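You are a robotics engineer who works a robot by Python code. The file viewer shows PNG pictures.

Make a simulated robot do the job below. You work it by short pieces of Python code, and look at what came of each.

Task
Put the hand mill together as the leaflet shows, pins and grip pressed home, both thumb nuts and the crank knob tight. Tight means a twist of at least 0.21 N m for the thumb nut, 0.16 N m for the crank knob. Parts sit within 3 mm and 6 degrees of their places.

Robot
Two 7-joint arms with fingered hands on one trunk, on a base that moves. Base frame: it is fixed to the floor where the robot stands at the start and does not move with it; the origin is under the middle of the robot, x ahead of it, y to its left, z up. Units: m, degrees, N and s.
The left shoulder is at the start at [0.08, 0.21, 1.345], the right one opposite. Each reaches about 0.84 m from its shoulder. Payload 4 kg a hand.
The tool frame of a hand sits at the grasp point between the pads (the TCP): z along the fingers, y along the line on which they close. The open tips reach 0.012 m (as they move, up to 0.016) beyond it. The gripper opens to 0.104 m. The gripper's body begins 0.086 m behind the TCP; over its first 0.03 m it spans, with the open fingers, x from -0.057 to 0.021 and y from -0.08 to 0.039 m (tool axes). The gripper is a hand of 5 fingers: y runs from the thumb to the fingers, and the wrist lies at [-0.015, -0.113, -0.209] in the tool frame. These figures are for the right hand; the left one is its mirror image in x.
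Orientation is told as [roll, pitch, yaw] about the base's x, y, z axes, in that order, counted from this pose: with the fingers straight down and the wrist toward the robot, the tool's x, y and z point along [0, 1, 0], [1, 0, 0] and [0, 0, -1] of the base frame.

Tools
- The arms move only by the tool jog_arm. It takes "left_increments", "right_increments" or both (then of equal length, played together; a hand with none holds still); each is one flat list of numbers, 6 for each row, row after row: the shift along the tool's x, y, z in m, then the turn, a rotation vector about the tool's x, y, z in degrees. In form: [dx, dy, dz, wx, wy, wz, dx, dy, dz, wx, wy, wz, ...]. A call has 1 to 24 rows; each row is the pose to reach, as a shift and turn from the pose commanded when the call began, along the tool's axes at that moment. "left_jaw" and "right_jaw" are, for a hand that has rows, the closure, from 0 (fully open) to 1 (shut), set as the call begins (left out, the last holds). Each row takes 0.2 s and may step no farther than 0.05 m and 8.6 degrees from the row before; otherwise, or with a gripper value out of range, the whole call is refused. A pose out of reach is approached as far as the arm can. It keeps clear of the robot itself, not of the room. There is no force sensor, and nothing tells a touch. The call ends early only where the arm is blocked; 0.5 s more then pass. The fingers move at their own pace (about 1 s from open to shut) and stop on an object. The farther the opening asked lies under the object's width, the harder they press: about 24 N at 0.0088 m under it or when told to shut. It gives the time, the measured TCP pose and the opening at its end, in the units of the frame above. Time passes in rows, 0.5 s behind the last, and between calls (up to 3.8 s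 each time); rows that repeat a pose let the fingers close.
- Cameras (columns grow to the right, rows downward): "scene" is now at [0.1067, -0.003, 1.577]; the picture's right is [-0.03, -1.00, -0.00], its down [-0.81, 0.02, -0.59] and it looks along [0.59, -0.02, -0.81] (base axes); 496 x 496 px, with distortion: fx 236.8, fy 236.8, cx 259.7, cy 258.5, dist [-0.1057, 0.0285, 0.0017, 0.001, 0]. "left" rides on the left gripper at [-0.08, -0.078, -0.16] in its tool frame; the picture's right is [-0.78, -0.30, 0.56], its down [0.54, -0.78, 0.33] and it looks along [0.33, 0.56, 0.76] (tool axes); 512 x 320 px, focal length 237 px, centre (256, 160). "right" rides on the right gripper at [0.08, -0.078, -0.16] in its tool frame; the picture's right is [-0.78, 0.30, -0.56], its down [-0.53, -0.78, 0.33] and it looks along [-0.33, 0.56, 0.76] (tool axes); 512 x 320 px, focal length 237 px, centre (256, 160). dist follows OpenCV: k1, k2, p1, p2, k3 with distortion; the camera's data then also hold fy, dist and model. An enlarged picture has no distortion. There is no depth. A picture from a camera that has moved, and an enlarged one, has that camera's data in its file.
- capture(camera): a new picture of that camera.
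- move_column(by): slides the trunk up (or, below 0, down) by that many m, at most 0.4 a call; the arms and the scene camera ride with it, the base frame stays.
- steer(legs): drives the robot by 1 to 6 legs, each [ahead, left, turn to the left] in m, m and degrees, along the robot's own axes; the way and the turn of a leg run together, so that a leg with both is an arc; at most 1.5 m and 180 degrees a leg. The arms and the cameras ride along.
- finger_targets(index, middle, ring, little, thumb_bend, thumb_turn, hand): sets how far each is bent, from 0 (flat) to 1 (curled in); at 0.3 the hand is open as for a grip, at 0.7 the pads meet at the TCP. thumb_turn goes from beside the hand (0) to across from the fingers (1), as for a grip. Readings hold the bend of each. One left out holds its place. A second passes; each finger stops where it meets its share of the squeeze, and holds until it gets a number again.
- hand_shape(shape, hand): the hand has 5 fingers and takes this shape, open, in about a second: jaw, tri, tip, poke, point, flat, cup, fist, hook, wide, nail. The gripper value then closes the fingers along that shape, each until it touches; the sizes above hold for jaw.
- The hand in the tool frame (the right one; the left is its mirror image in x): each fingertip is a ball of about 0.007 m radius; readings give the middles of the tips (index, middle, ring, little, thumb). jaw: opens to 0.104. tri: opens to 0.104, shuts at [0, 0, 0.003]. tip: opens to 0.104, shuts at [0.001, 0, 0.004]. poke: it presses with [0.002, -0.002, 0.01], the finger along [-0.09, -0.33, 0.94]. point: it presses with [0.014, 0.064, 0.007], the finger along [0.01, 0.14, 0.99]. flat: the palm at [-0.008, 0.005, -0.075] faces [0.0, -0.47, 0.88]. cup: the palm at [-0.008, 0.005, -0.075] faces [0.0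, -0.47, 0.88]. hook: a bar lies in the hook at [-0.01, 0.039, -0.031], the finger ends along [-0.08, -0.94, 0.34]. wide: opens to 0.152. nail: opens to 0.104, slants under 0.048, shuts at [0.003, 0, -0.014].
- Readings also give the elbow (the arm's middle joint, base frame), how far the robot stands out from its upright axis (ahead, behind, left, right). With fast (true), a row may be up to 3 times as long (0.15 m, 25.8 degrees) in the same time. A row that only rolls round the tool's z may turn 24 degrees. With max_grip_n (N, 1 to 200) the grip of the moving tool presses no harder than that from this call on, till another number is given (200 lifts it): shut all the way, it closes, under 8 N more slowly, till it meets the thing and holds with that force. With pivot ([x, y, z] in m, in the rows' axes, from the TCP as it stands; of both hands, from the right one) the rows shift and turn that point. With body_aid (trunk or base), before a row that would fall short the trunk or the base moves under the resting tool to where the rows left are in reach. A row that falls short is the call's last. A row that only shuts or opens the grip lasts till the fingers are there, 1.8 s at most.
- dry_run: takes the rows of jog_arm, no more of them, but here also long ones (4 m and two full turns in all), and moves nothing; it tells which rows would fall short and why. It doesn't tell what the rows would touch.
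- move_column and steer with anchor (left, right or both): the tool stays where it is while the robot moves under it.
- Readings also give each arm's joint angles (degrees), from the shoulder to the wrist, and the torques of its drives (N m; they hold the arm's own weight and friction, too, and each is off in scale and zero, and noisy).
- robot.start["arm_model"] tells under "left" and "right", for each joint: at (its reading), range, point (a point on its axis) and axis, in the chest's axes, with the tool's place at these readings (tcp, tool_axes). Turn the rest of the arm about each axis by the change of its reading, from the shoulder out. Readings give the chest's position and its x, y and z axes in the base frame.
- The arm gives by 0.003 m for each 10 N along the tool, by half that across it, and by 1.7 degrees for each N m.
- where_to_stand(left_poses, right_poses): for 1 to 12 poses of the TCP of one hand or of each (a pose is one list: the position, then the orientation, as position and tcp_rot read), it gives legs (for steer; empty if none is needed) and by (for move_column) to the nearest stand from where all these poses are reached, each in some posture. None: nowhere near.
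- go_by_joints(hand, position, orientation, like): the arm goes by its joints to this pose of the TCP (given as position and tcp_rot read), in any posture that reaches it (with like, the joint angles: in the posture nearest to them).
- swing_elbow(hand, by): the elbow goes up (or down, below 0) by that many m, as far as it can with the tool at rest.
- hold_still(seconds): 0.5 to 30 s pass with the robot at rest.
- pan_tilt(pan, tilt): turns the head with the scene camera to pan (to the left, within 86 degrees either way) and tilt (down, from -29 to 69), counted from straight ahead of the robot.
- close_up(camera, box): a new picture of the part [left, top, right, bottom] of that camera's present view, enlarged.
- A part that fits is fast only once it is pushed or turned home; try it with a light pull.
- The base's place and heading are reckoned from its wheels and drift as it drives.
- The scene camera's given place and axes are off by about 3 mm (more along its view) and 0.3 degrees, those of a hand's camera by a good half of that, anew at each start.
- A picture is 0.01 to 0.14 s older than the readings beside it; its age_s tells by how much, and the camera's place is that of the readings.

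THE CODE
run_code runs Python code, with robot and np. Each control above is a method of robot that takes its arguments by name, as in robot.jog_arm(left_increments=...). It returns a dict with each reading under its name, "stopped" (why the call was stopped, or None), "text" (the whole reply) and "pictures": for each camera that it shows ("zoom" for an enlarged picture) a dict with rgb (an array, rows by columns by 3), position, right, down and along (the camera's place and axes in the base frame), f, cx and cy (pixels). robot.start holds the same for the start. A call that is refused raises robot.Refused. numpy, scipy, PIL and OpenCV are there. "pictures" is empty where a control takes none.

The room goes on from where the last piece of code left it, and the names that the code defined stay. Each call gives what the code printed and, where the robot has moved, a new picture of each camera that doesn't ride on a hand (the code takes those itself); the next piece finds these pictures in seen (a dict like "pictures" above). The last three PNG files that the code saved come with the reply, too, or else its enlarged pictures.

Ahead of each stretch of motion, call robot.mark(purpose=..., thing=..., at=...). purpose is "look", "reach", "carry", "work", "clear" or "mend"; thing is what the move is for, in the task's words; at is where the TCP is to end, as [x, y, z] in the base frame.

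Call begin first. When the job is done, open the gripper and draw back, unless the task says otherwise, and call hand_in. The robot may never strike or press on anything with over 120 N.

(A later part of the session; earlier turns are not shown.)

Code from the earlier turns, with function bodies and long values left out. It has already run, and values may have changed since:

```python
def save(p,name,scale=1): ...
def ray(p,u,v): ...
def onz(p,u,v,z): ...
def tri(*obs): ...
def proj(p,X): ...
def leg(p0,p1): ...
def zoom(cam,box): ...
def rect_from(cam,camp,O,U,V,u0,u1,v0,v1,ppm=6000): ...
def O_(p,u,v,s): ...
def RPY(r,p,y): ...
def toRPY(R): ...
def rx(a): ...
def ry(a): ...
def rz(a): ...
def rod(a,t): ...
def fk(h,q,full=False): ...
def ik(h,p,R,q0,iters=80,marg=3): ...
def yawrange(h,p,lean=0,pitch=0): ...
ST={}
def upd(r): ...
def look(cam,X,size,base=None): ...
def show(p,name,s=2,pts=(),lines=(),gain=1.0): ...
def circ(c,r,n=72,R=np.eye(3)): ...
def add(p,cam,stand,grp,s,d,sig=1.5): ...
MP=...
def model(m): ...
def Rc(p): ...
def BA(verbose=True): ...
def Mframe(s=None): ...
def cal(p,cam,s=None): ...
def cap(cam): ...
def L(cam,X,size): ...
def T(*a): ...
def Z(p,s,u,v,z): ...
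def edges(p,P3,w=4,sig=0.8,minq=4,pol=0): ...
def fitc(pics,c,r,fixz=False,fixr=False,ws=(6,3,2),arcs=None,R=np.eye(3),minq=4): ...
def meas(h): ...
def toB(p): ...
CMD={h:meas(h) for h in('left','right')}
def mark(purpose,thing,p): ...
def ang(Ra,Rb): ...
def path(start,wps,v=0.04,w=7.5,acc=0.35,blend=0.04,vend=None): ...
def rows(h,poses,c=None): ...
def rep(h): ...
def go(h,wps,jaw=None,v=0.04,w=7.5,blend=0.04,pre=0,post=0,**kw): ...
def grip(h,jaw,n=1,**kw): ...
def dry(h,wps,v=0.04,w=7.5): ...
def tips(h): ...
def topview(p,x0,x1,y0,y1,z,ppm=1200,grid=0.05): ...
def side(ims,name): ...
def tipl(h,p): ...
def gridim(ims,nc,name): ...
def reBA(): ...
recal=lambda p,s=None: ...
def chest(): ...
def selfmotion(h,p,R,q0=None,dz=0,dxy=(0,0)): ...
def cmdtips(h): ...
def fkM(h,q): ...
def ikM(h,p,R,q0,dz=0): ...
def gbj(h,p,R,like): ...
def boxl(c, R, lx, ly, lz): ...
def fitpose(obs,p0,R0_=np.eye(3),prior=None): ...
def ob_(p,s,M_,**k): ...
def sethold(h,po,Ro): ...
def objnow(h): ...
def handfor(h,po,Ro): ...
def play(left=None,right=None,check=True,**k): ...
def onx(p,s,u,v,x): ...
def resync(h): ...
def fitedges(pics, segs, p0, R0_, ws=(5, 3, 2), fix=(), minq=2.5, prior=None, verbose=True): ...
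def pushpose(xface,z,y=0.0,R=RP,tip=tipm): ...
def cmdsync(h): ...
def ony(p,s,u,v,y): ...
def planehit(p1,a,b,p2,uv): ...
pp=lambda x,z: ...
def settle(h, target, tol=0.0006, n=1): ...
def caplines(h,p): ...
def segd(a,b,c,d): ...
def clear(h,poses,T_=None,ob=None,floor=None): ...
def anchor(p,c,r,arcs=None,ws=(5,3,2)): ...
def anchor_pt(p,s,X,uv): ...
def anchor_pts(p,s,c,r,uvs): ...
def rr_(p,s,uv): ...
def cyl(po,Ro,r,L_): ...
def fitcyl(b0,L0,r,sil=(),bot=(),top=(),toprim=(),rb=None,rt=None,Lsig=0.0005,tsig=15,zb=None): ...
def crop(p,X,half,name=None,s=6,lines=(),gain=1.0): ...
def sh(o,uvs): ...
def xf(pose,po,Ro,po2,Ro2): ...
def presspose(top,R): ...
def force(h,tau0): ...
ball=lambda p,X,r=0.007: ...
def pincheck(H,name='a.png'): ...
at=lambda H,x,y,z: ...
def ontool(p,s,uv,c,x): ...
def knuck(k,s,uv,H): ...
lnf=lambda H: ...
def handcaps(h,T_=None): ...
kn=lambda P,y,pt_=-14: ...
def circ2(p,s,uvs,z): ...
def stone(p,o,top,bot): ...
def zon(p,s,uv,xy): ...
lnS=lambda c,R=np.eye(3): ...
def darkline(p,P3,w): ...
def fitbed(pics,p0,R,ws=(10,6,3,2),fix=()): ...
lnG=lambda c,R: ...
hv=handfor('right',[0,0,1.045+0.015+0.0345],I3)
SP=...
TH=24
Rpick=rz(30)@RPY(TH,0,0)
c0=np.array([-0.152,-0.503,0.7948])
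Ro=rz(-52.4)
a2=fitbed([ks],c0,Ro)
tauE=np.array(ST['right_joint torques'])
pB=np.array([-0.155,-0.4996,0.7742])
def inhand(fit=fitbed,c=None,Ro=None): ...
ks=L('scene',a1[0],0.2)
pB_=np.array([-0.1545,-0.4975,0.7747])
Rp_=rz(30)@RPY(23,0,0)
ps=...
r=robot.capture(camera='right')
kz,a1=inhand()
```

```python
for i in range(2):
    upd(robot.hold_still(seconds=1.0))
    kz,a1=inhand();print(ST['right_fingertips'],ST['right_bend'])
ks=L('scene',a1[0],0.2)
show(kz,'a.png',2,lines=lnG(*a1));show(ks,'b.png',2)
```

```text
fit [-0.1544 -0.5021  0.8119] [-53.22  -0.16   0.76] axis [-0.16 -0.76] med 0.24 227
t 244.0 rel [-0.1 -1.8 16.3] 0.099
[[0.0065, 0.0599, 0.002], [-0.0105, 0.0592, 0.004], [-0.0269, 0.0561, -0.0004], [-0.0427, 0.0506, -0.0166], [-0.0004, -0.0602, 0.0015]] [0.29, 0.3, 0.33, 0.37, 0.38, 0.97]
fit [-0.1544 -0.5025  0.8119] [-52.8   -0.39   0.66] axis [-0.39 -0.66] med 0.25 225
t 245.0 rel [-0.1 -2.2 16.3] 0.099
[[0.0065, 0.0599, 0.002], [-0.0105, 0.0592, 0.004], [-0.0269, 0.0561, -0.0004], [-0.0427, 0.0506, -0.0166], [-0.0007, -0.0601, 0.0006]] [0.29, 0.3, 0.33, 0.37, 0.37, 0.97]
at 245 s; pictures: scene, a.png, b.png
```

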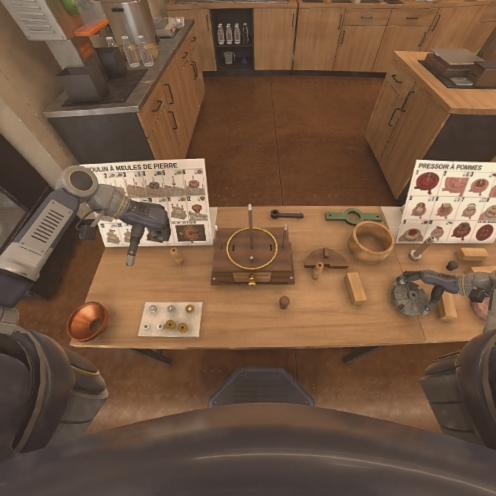

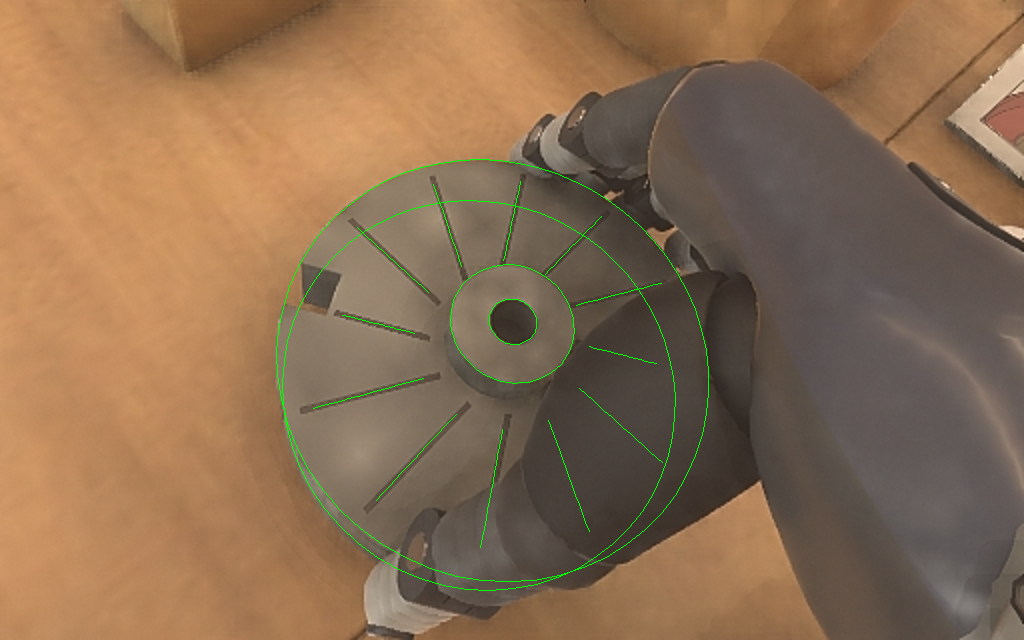

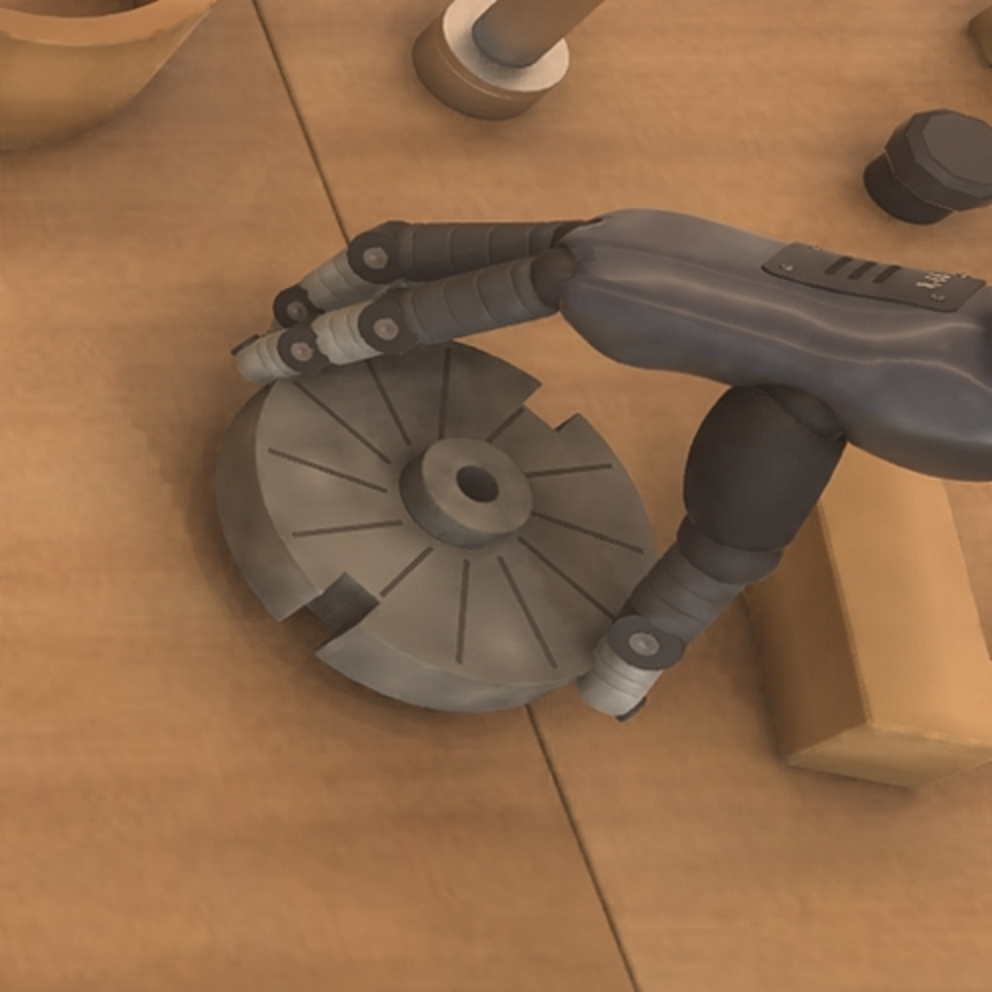

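```python
mark('mend','bed stone',[-0.1544,-0.5025,0.793])
go('right',[(CMD['right'][0]+[0,0,-0.0172],None)],v=0.015)
grip('right',0.15)
TH=27;Rpick=rz(30)@RPY(TH,0,0)
go('right',[(np.array([-0.1544,-0.5025,0.826]),Rpick)],v=0.03)
upd(robot.hand_shape(shape='tip',hand='right'))
print(ST['right_fingertips'],ST['right_bend'],ST['right_width'])
c0=np.array([-0.1544,-0.5025,0.7948]);Ro=rz(-52.8)
kz=L('right',c0,0.15);ks=L('scene',c0,0.2)
a1=fitbed([kz],c0,Ro);a2=fitbed([ks],c0,Ro)
show(kz,'a.png',2,lines=lnG(*a1),pts=tips('right'));show(ks,'b.png',2,lines=lnG(*a2))
```

```text
R [-0.1544 -0.5     0.7806] [24.2  0.1 30. ] err mm [ 0.6 -0.4  1.6] deg [0.1 0.2 0. ] w 0.099 elb [-0.42 -0.44  1.03]
R [-0.1554 -0.4996  0.7779] [24.2  0.2 29.9] err mm [-0.4 -0.  -1.1] deg [ 0.1  0.3 -0.1] w 0.1294 elb [-0.42 -0.44  1.03]
R [-0.1539 -0.5029  0.8253] [27.2  0.  29.9] err mm [ 0.5 -0.4 -0.7] deg [ 0.2  0.1 -0.1] w 0.1291 elb [-0.42 -0.45  1.04]
[[0.0002, 0.0583, 0.0029], [-0.0088, -0.0039, -0.0437], [-0.0251, -0.0074, -0.0526], [-0.0364, -0.0082, -0.0552], [0.001, -0.0588, 0.0021]] [0.31, 0.91, 0.93, 0.92, 0.34, 0.97] 0.0977
fit [-0.1543 -0.5028  0.7962] [-52.8   -0.38   0.5 ] axis [-0.38 -0.5 ] med 0.25 225
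fit [-0.1531 -0.5024  0.7954] [-52.54  -0.32  -0.31] axis [-0.32  0.31] med 0.25 283
at 250 s; pictures: scene, a.png, b.png
```

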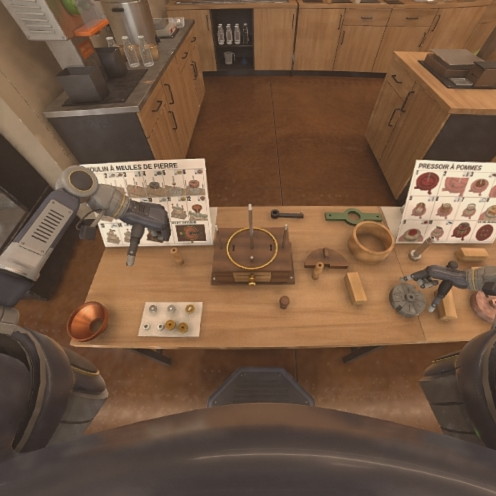

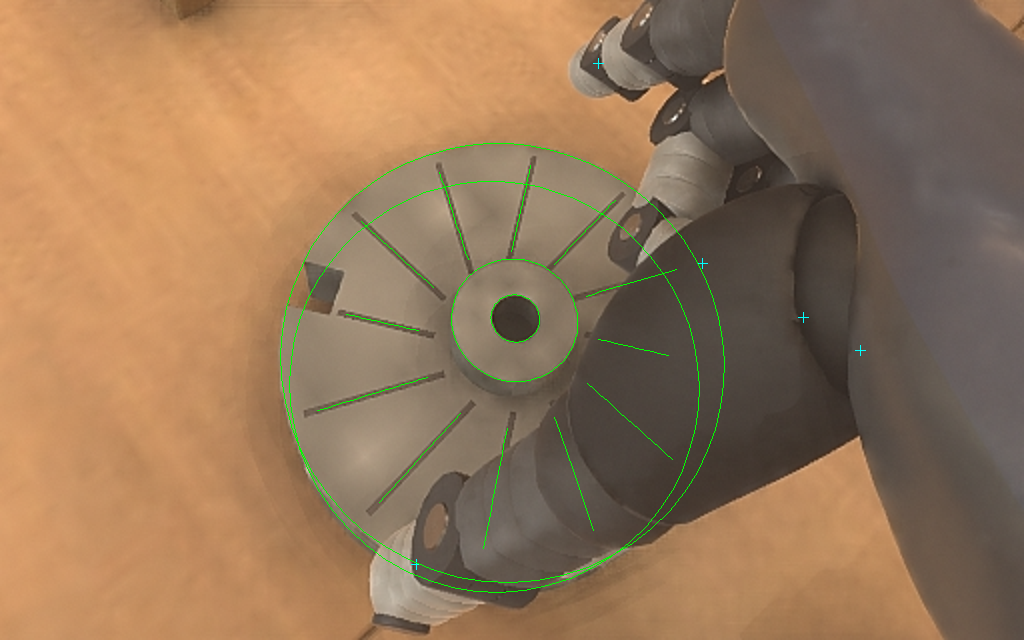

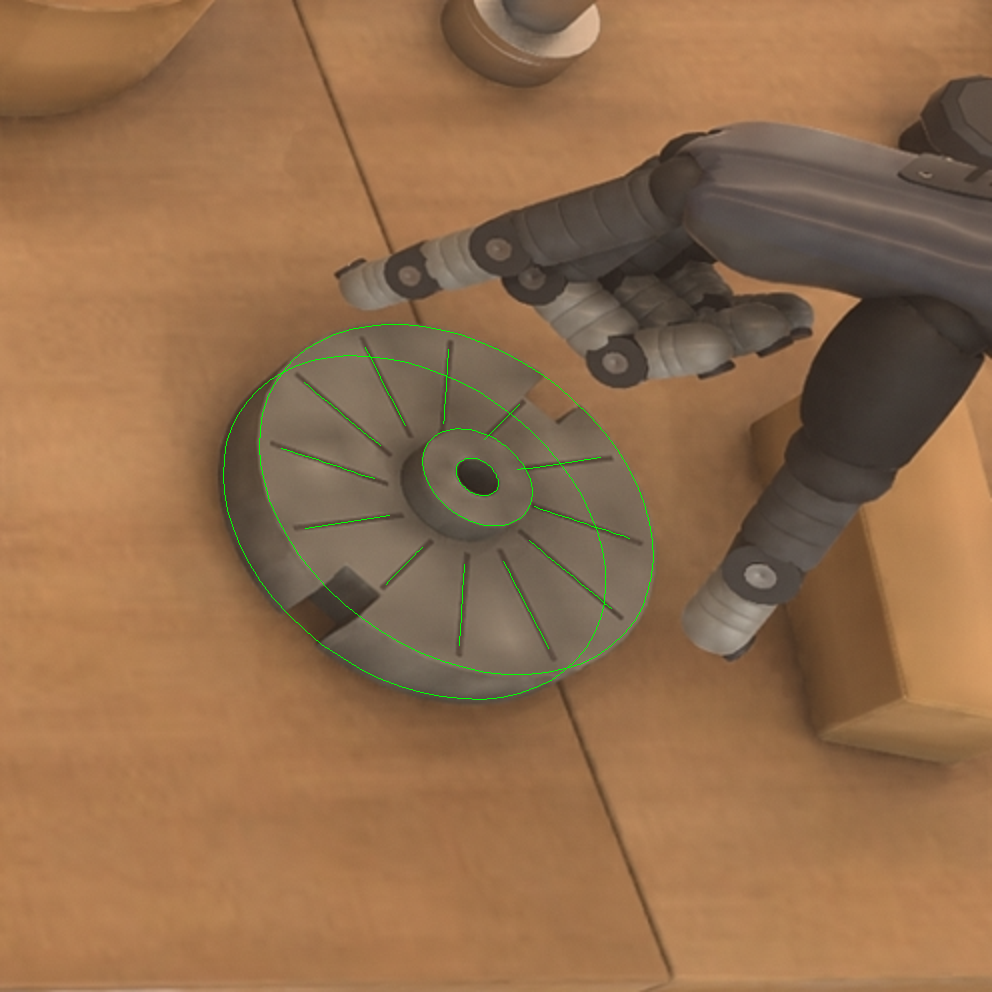

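```python
PIN=np.array([0.0005,0,0.0037])
pB=np.array([-0.1538,-0.5026,0.7910])-Rpick@PIN
go('right',[(pB+[0,0,0.012],Rpick),(pB,Rpick)],v=0.012,jaw=0.57,blend=0.005)
print(np.round(tips('right')[[0,4]],4),ST['right_fingertips'])
grip('right',1.0,n=2)
print(np.round(tips('right')[[0,4]],4),ST['right_fingertips'],ST['right_bend'])
kz0,a0=inhand(c=a1[0],Ro=a1[1])
ks=L('scene',a0[0],0.14)
show(kz0,'a.png',2,lines=lnG(*a0),pts=tips('right'));show(ks,'b.png',2)
```

```text
R [-0.1515 -0.5071  0.797 ] [26.9  0.2 29.9] err mm [ 1.2 -2.7  2.9] deg [-0.2  0.1 -0.1] w 0.0456 elb [-0.4  -0.45  1.05]
[[-0.1297 -0.491   0.7937]
 [-0.1829 -0.5222  0.7953]] [[0.0013, 0.0269, 0.0042], [-0.009, -0.0041, -0.0466], [-0.0245, -0.0068, -0.0548], [-0.0363, -0.0075, -0.06], [0.0015, -0.0347, 0.0028]]
R [-0.1502 -0.5051  0.7981] [27.  -0.2 30. ] err mm [ 2.5 -0.7  4. ] deg [ 0.1 -0.2  0. ] w 0.0268 elb [-0.4  -0.45  1.05]
[[-0.1347 -0.494   0.7938]
 [-0.1706 -0.5149  0.7966]] [[-0.0003, 0.019, 0.0047], [-0.009, -0.0041, -0.0466], [-0.0245, -0.0068, -0.0548], [-0.0364, -0.008, -0.0607], [0.0009, -0.0226, 0.002]] [0.6, 0.93, 0.95, 0.96, 0.58, 1.0]
fit [-0.1557 -0.5021  0.7967] [-52.79  -0.22   0.48] axis [-0.22 -0.48] med 0.24 208
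t 252.3 rel [-5.5  3.  -1.4] 0.0268
at 252 s; pictures: scene, a.png, b.png
```

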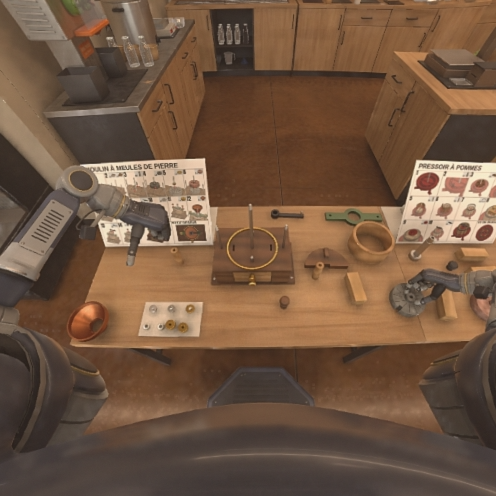

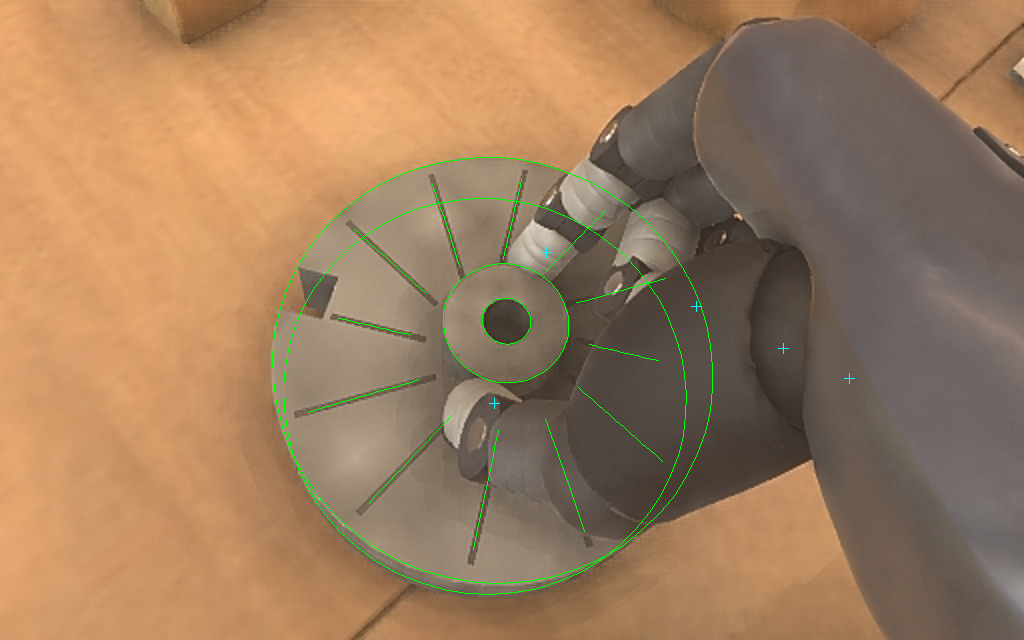

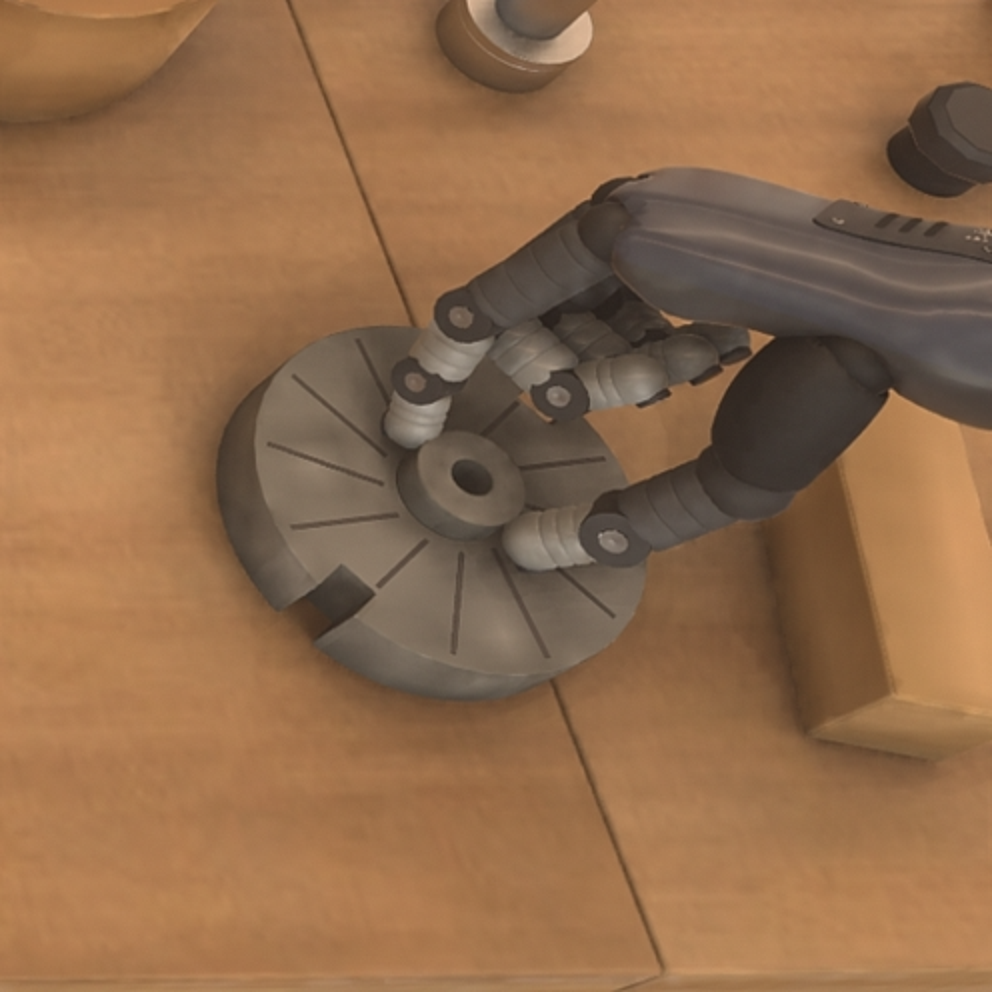

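```python
mark('carry','bed stone',[0,0,0.89])
go('right',[(pB+[0,0,0.022],Rpick)],v=0.012)
kz,a1=inhand();print(ST['right_fingertips'][0],ST['right_fingertips'][4])
upd(robot.hold_still(seconds=1.5))
kz,a1=inhand();print(ST['right_fingertips'][0],ST['right_fingertips'][4])
ks=L('scene',a1[0],0.14)
show(kz,'a.png',2,lines=lnG(*a1),pts=tips('right'));show(ks,'b.png',2)
```

```text
R [-0.1522 -0.5047  0.8161] [27.   0.1 29.9] err mm [ 0.5 -0.3  0. ] deg [-0.   0.1 -0.1] w 0.0202 elb [-0.42 -0.45  1.04]
fit [-0.157  -0.5042  0.8131] [-46.43  -3.25  -2.01] axis [-3.25  2.  ] med 0.24 213
t 253.8 rel [-4.8  0.5 -3. ] 0.0202
[-0.001, 0.0163, 0.0032] [0.0, -0.0211, 0.0036]
fit [-0.1567 -0.5037  0.8133] [-47.15  -1.92  -1.64] axis [-1.92  1.64] med 0.25 219
t 255.3 rel [-4.6  0.8 -2.6] 0.0195
[0.0, 0.0163, 0.0036] [0.0002, -0.0197, 0.0031]
at 255 s; pictures: scene, a.png, b.png
```

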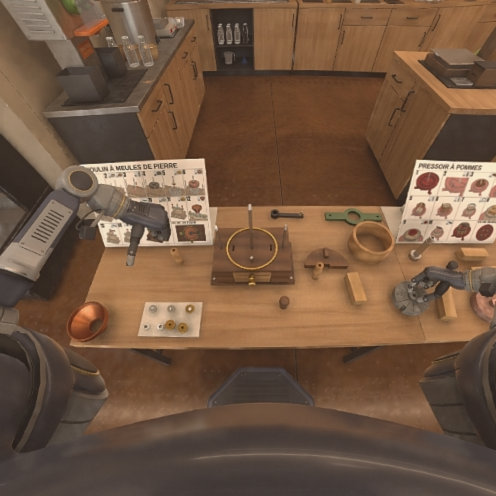

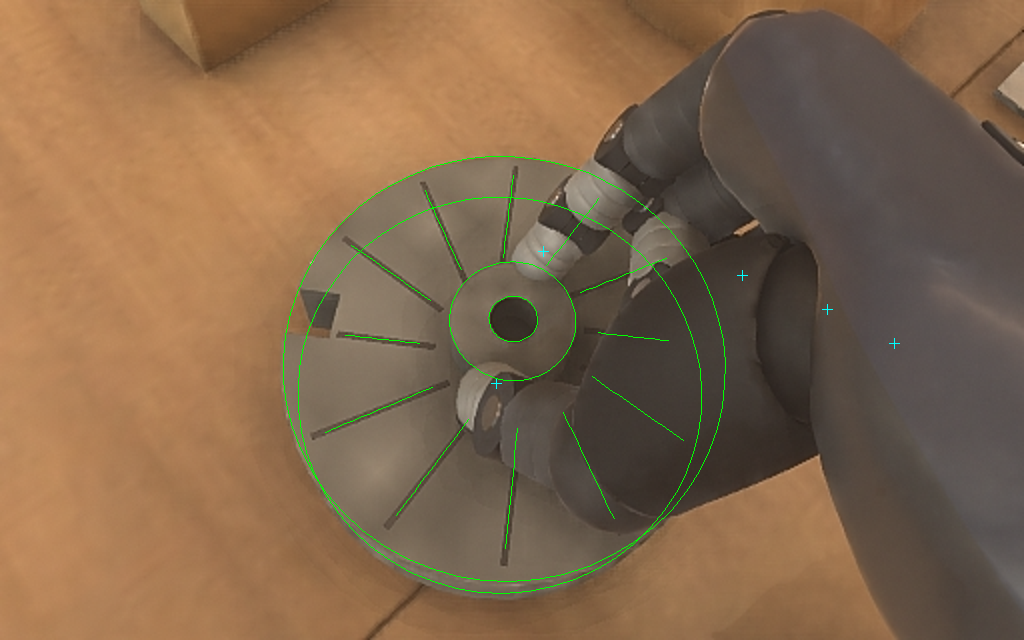

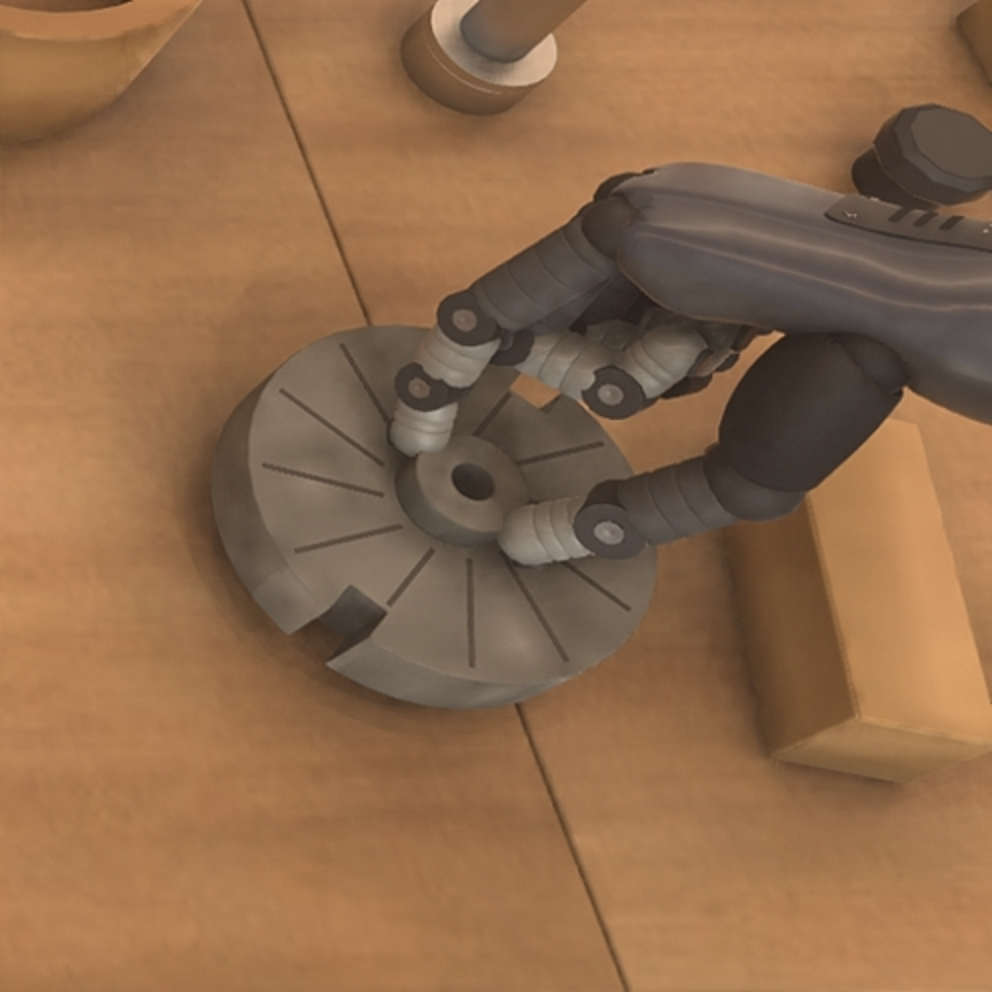

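```python
print(ST['right_bend'],ST['right_fingertips'])
kq=L('right',a1[0],0.05);show(kq,'a.png',2,lines=lnS(*a1)[2:]+[circ(a1[0]-a1[1][:,2]*0.0122,0.0147,60,a1[1])],pts=tips('right'))
crop(ks,a1[0],60,'b.png',8,gain=1.4)
crop(kz0,a0[0],90,'c.png',5,gain=1.3)
print(np.round(tips('right')-a1[0],4))
```

```text
[0.62, 1.0, 1.0, 1.0, 0.59, 1.0] [[0.0, 0.0163, 0.0036], [-0.0092, -0.0029, -0.0587], [-0.0246, -0.0031, -0.0652], [-0.0366, -0.0047, -0.0704], [0.0002, -0.0197, 0.0031]]
crop origin 1443 1473 scale 8
crop origin 817 353 scale 5
[[ 0.018   0.0088 -0.0006]
 [ 0.0195 -0.0324  0.0507]
 [ 0.0277 -0.047   0.0495]
 [ 0.0328 -0.0591  0.0487]
 [-0.0132 -0.0092 -0.0001]]
at 255 s; pictures: a.png, b.png, c.png
```

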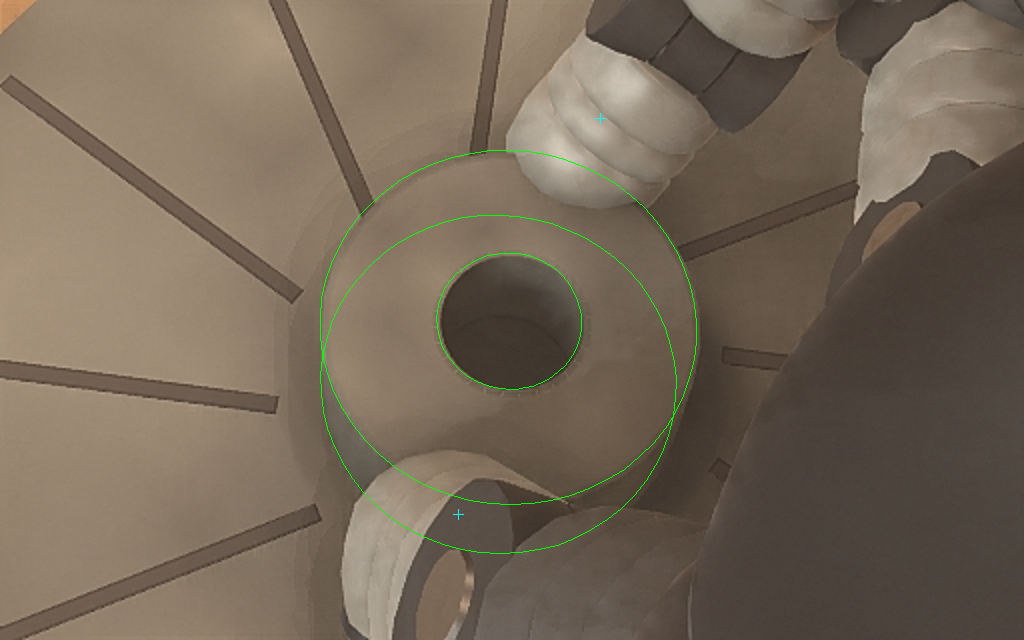

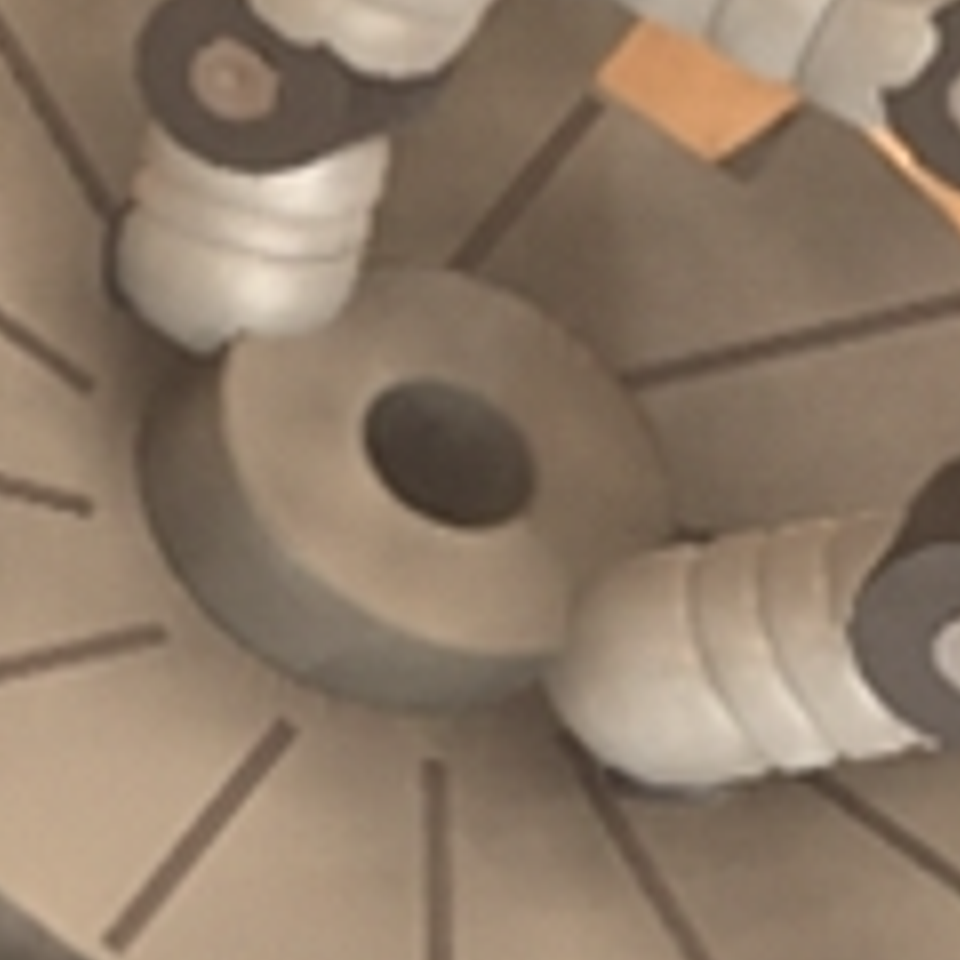

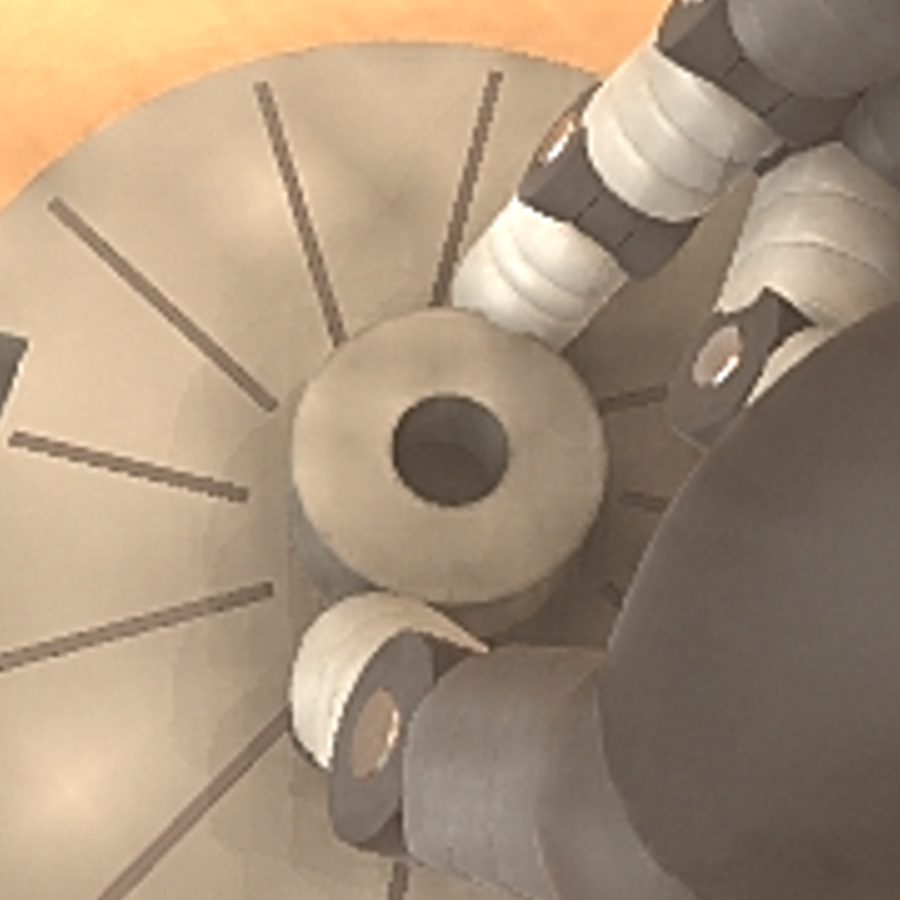

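```python
a2=fitbed([ks],*a1)
ks2=dict(ks);ks2['position']=ks['position']+(a1[0]-a2[0])
for uvq,uvs in(((590,131),(238,248)),((440,545),(660,665))):
    X=T((kq,2,*uvq),(ks2,8,uvs[0]+1443,uvs[1]+1473));X=X[0] if isinstance(X,tuple) else X
    d=a1[1].T@(X-a1[0]);print(np.round(d*1000,1),'r',np.round(np.hypot(*d[:2])*1000,1))
print(118/8/ks['f']*np.linalg.norm(ks['position']-a1[0]),82/2/kq['f']*np.linalg.norm(kq['position']-a1[0]))
```

```text
fit [-0.1545 -0.5027  0.8127] [-46.94  -1.64  -2.79] axis [-1.64  2.78] med 0.24 240
[ 5.  18.  -1.2] r 18.6
[ -3.4 -18.1  -0.9] r 18.4
0.010251825363867071 0.006549866660831862
at 255 s; pictures: none, as the robot has not moved
```

```python
BIAS=np.radians([-0.5,0.45,0])  # hand camera's tilt bias on the flat stone: axis read (-0.4,-0.5)
def relz(a): return (a[0]-meas('right')[0])[2]
z0=relz(a1)
go('right',[(pB+[0,0,0.075],Rpick)],v=0.035)
kz,a1=inhand();print(relz(a1)-z0)
assert relz(a1)-z0>-0.001
def bedtarget(z,yaw=0,xy=(0,0)):
    # groove yaw reads 1.2 deg more than the notch direction
    return handfor('right',[xy[0],xy[1],z+0.0345],rz(yaw+1.2))
hv=bedtarget(1.06);print(hv[0],toRPY(hv[1]))
go('right',[(pB+[0.005,0.03,0.17],Rpick),(np.array([-0.07,-0.24,1.095]),rz(56)@RPY(TH,0,0)),(hv[0]+[0,-0.05,0.008],hv[1]),hv],v=0.033,w=5.5,blend=0.07)
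print(ST['right_fingertips'][0],ST['right_fingertips'][4],ST['right_joint angles'])
kz,a1=inhand();ks=L('scene',a1[0]-[0,0,0.03],0.22);kw=cap('right');kl=cap('left')
a2=fitbed([ks],*a1)
show(kw,'a.png',2,lines=lnS(*a1)+SP);show(ks,'b.png',2,lines=lnG(*a2)+SP);show(kl,'c.png',2,lines=lnS(*a1)+SP)
```

```text
R [-0.1519 -0.5051  0.869 ] [27.  0. 30.] err mm [ 0.8 -0.7 -0.1] deg [-0. -0.  0.] w 0.0195 elb [-0.42 -0.46  1.05]
fit [-0.1563 -0.5025  0.8676] [-47.34  -1.05  -1.66] axis [-1.05  1.66] med 0.24 218
t 256.6 rel [-4.4  2.6 -1.4] 0.0195
0.0012407867475150436
[0.0049 0.0016 1.0957] [28.9619  0.0761 78.564 ]
R [0.0066 0.002  1.097 ] [29.2  0.  78.8] err mm [1.7 0.4 1.3] deg [0.1 0.2 0.3] w 0.0195 elb [-0.16 -0.28  1.19]
[0.0, 0.0163, 0.0036] [0.0012, -0.0197, 0.0022] [5.8, 81.4, -55.6, 41.1, 103.2, -95.9, -32.6]
fit [0.0028 0.0017 1.0953] [ 2.72 -1.09 -0.81] axis [-1.09  0.81] med 0.24 212
t 261.7 rel [-3.8 -0.4 -1.7] 0.0195
fit [0.006  0.0021 1.0905] [ 2.98 -1.34 -1.42] axis [-1.34  1.42] med 0.28 236
at 262 s; pictures: scene, a.png, b.png, c.png
```

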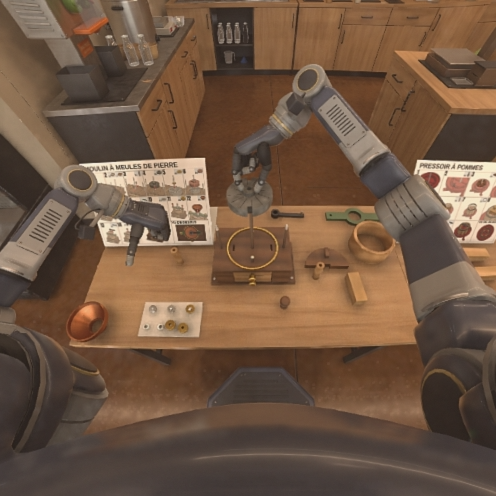

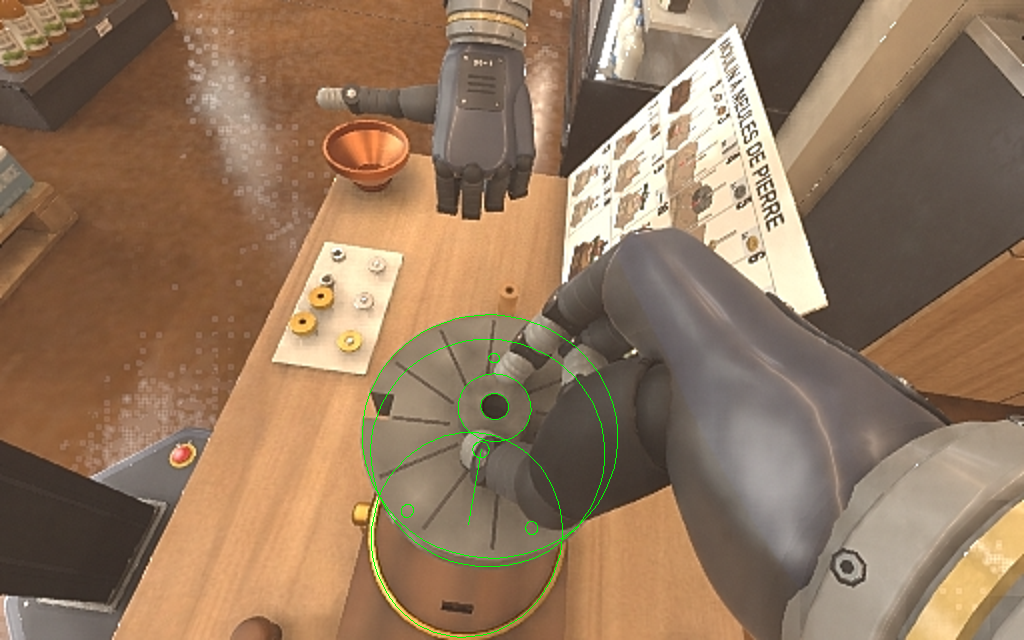

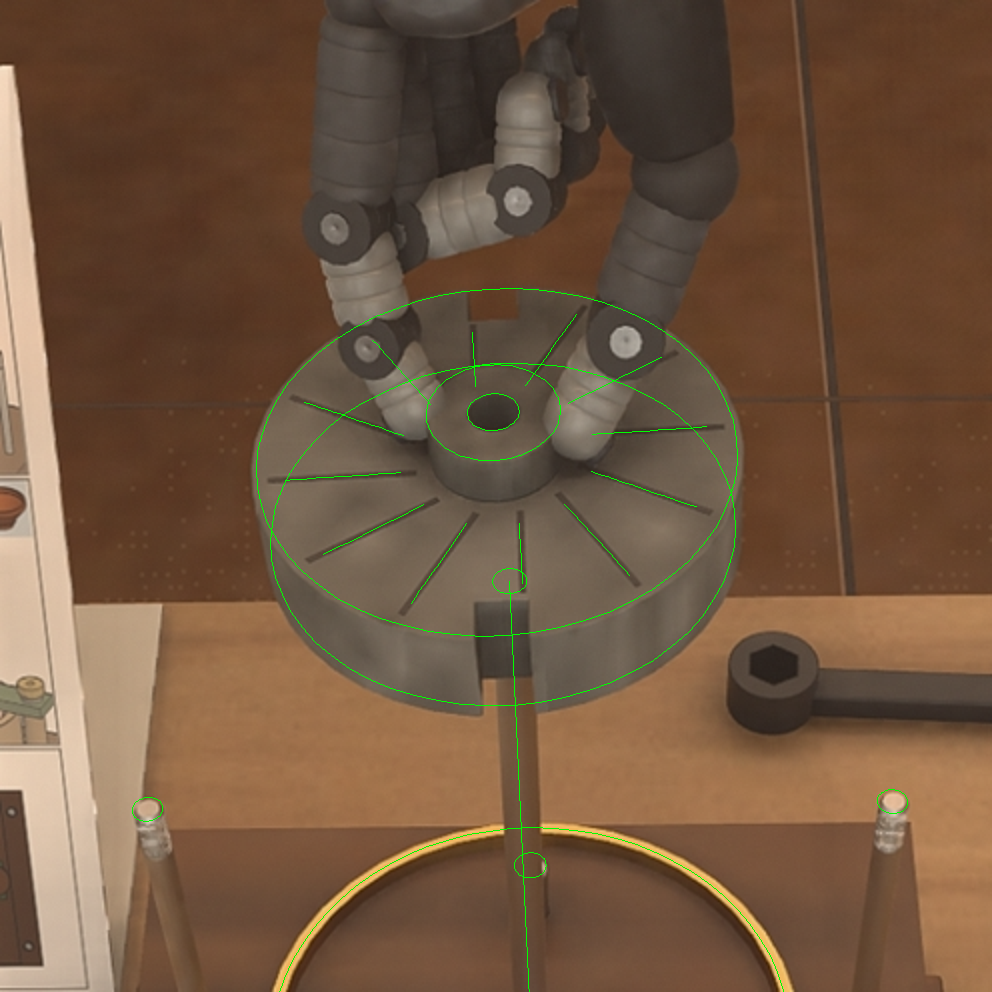

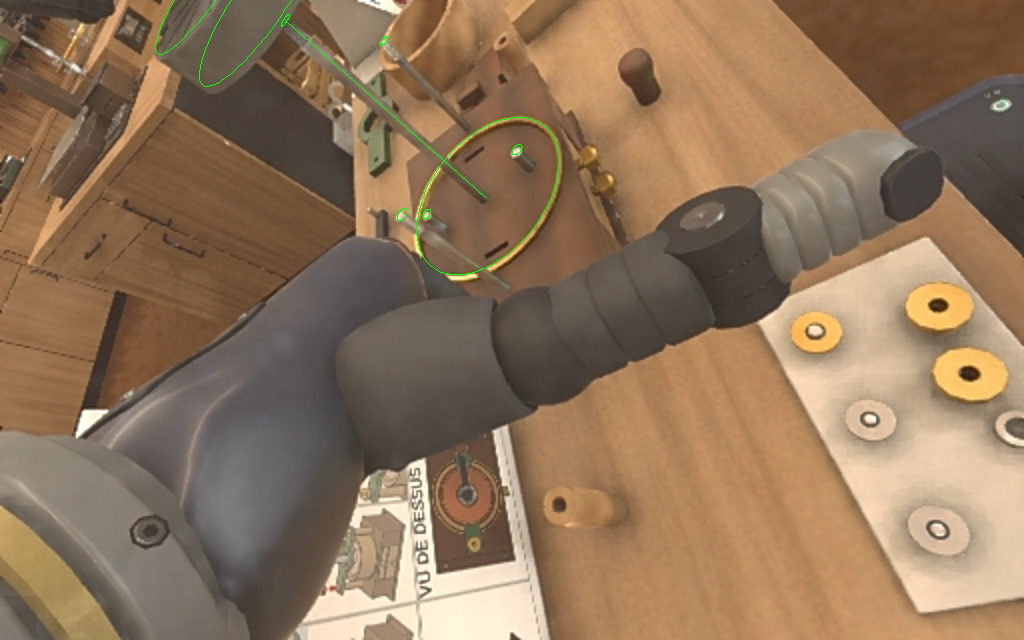

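```python
kl=L('left',[0.015,0,1.045],0.10);show(kl,'a.png',2,lines=lnS(*a1)+SP+[circ(a1[0]-a1[1][:,2]*0.0345,0.0057,60,a1[1])],gain=1.5)
print(kl['position'])
kg=L('right',[0,-0.04,0.86],0.18);kga=anchor(kg,[0,0,0.8595],0.077,arcs=[(190,350)]) 
show(kg,'b.png',2,lines=SP+[circ([0,0,0.8598],0.075),circ([0,0,0.8598],0.079)])
print(MP)
```

```text
[-0.14    0.3096  1.1204]
anchor shift mm [0.79 1.9  0.  ] 0.44 53
{'zt': np.float64(0.853768033384687), 'hx': np.float64(0.04941013797249209), 'sy': np.float64(0.09769469975535185), 'zs': np.float64(0.9635296793764024), 'zsp': np.float64(1.0450795346192627), 'tx': np.float64(0.08283311489772843), 'ty': np.float64(0.1194704910447467), 'sx': np.float64(0.0118355147005377), 'syi': np.float64(0.05647035623772317), 'syo': np.float64(0.06239378679291655), 'scx': np.float64(0.06508747298281571), 'scy': np.float64(0.12882640824647845), 'scz': np.float64(0.7703048198770647), 'px': np.float64(0.08401634864153869), 'py': np.float64(0.13920177792236682), 'pz': np.float64(0.7690736025216054), 'ox': np.float64(0.07791282657427996), 'oy': np.float64(0.06056406855535525), 'ozt': np.float64(0.8351405058102691), 'ry': np.float64(0.050824087018357174), 'rz': np.float64(0.8142075600952836), 'rx': np.float64(0.07655809124951193)}
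at 262 s; pictures: a.png, b.png
```

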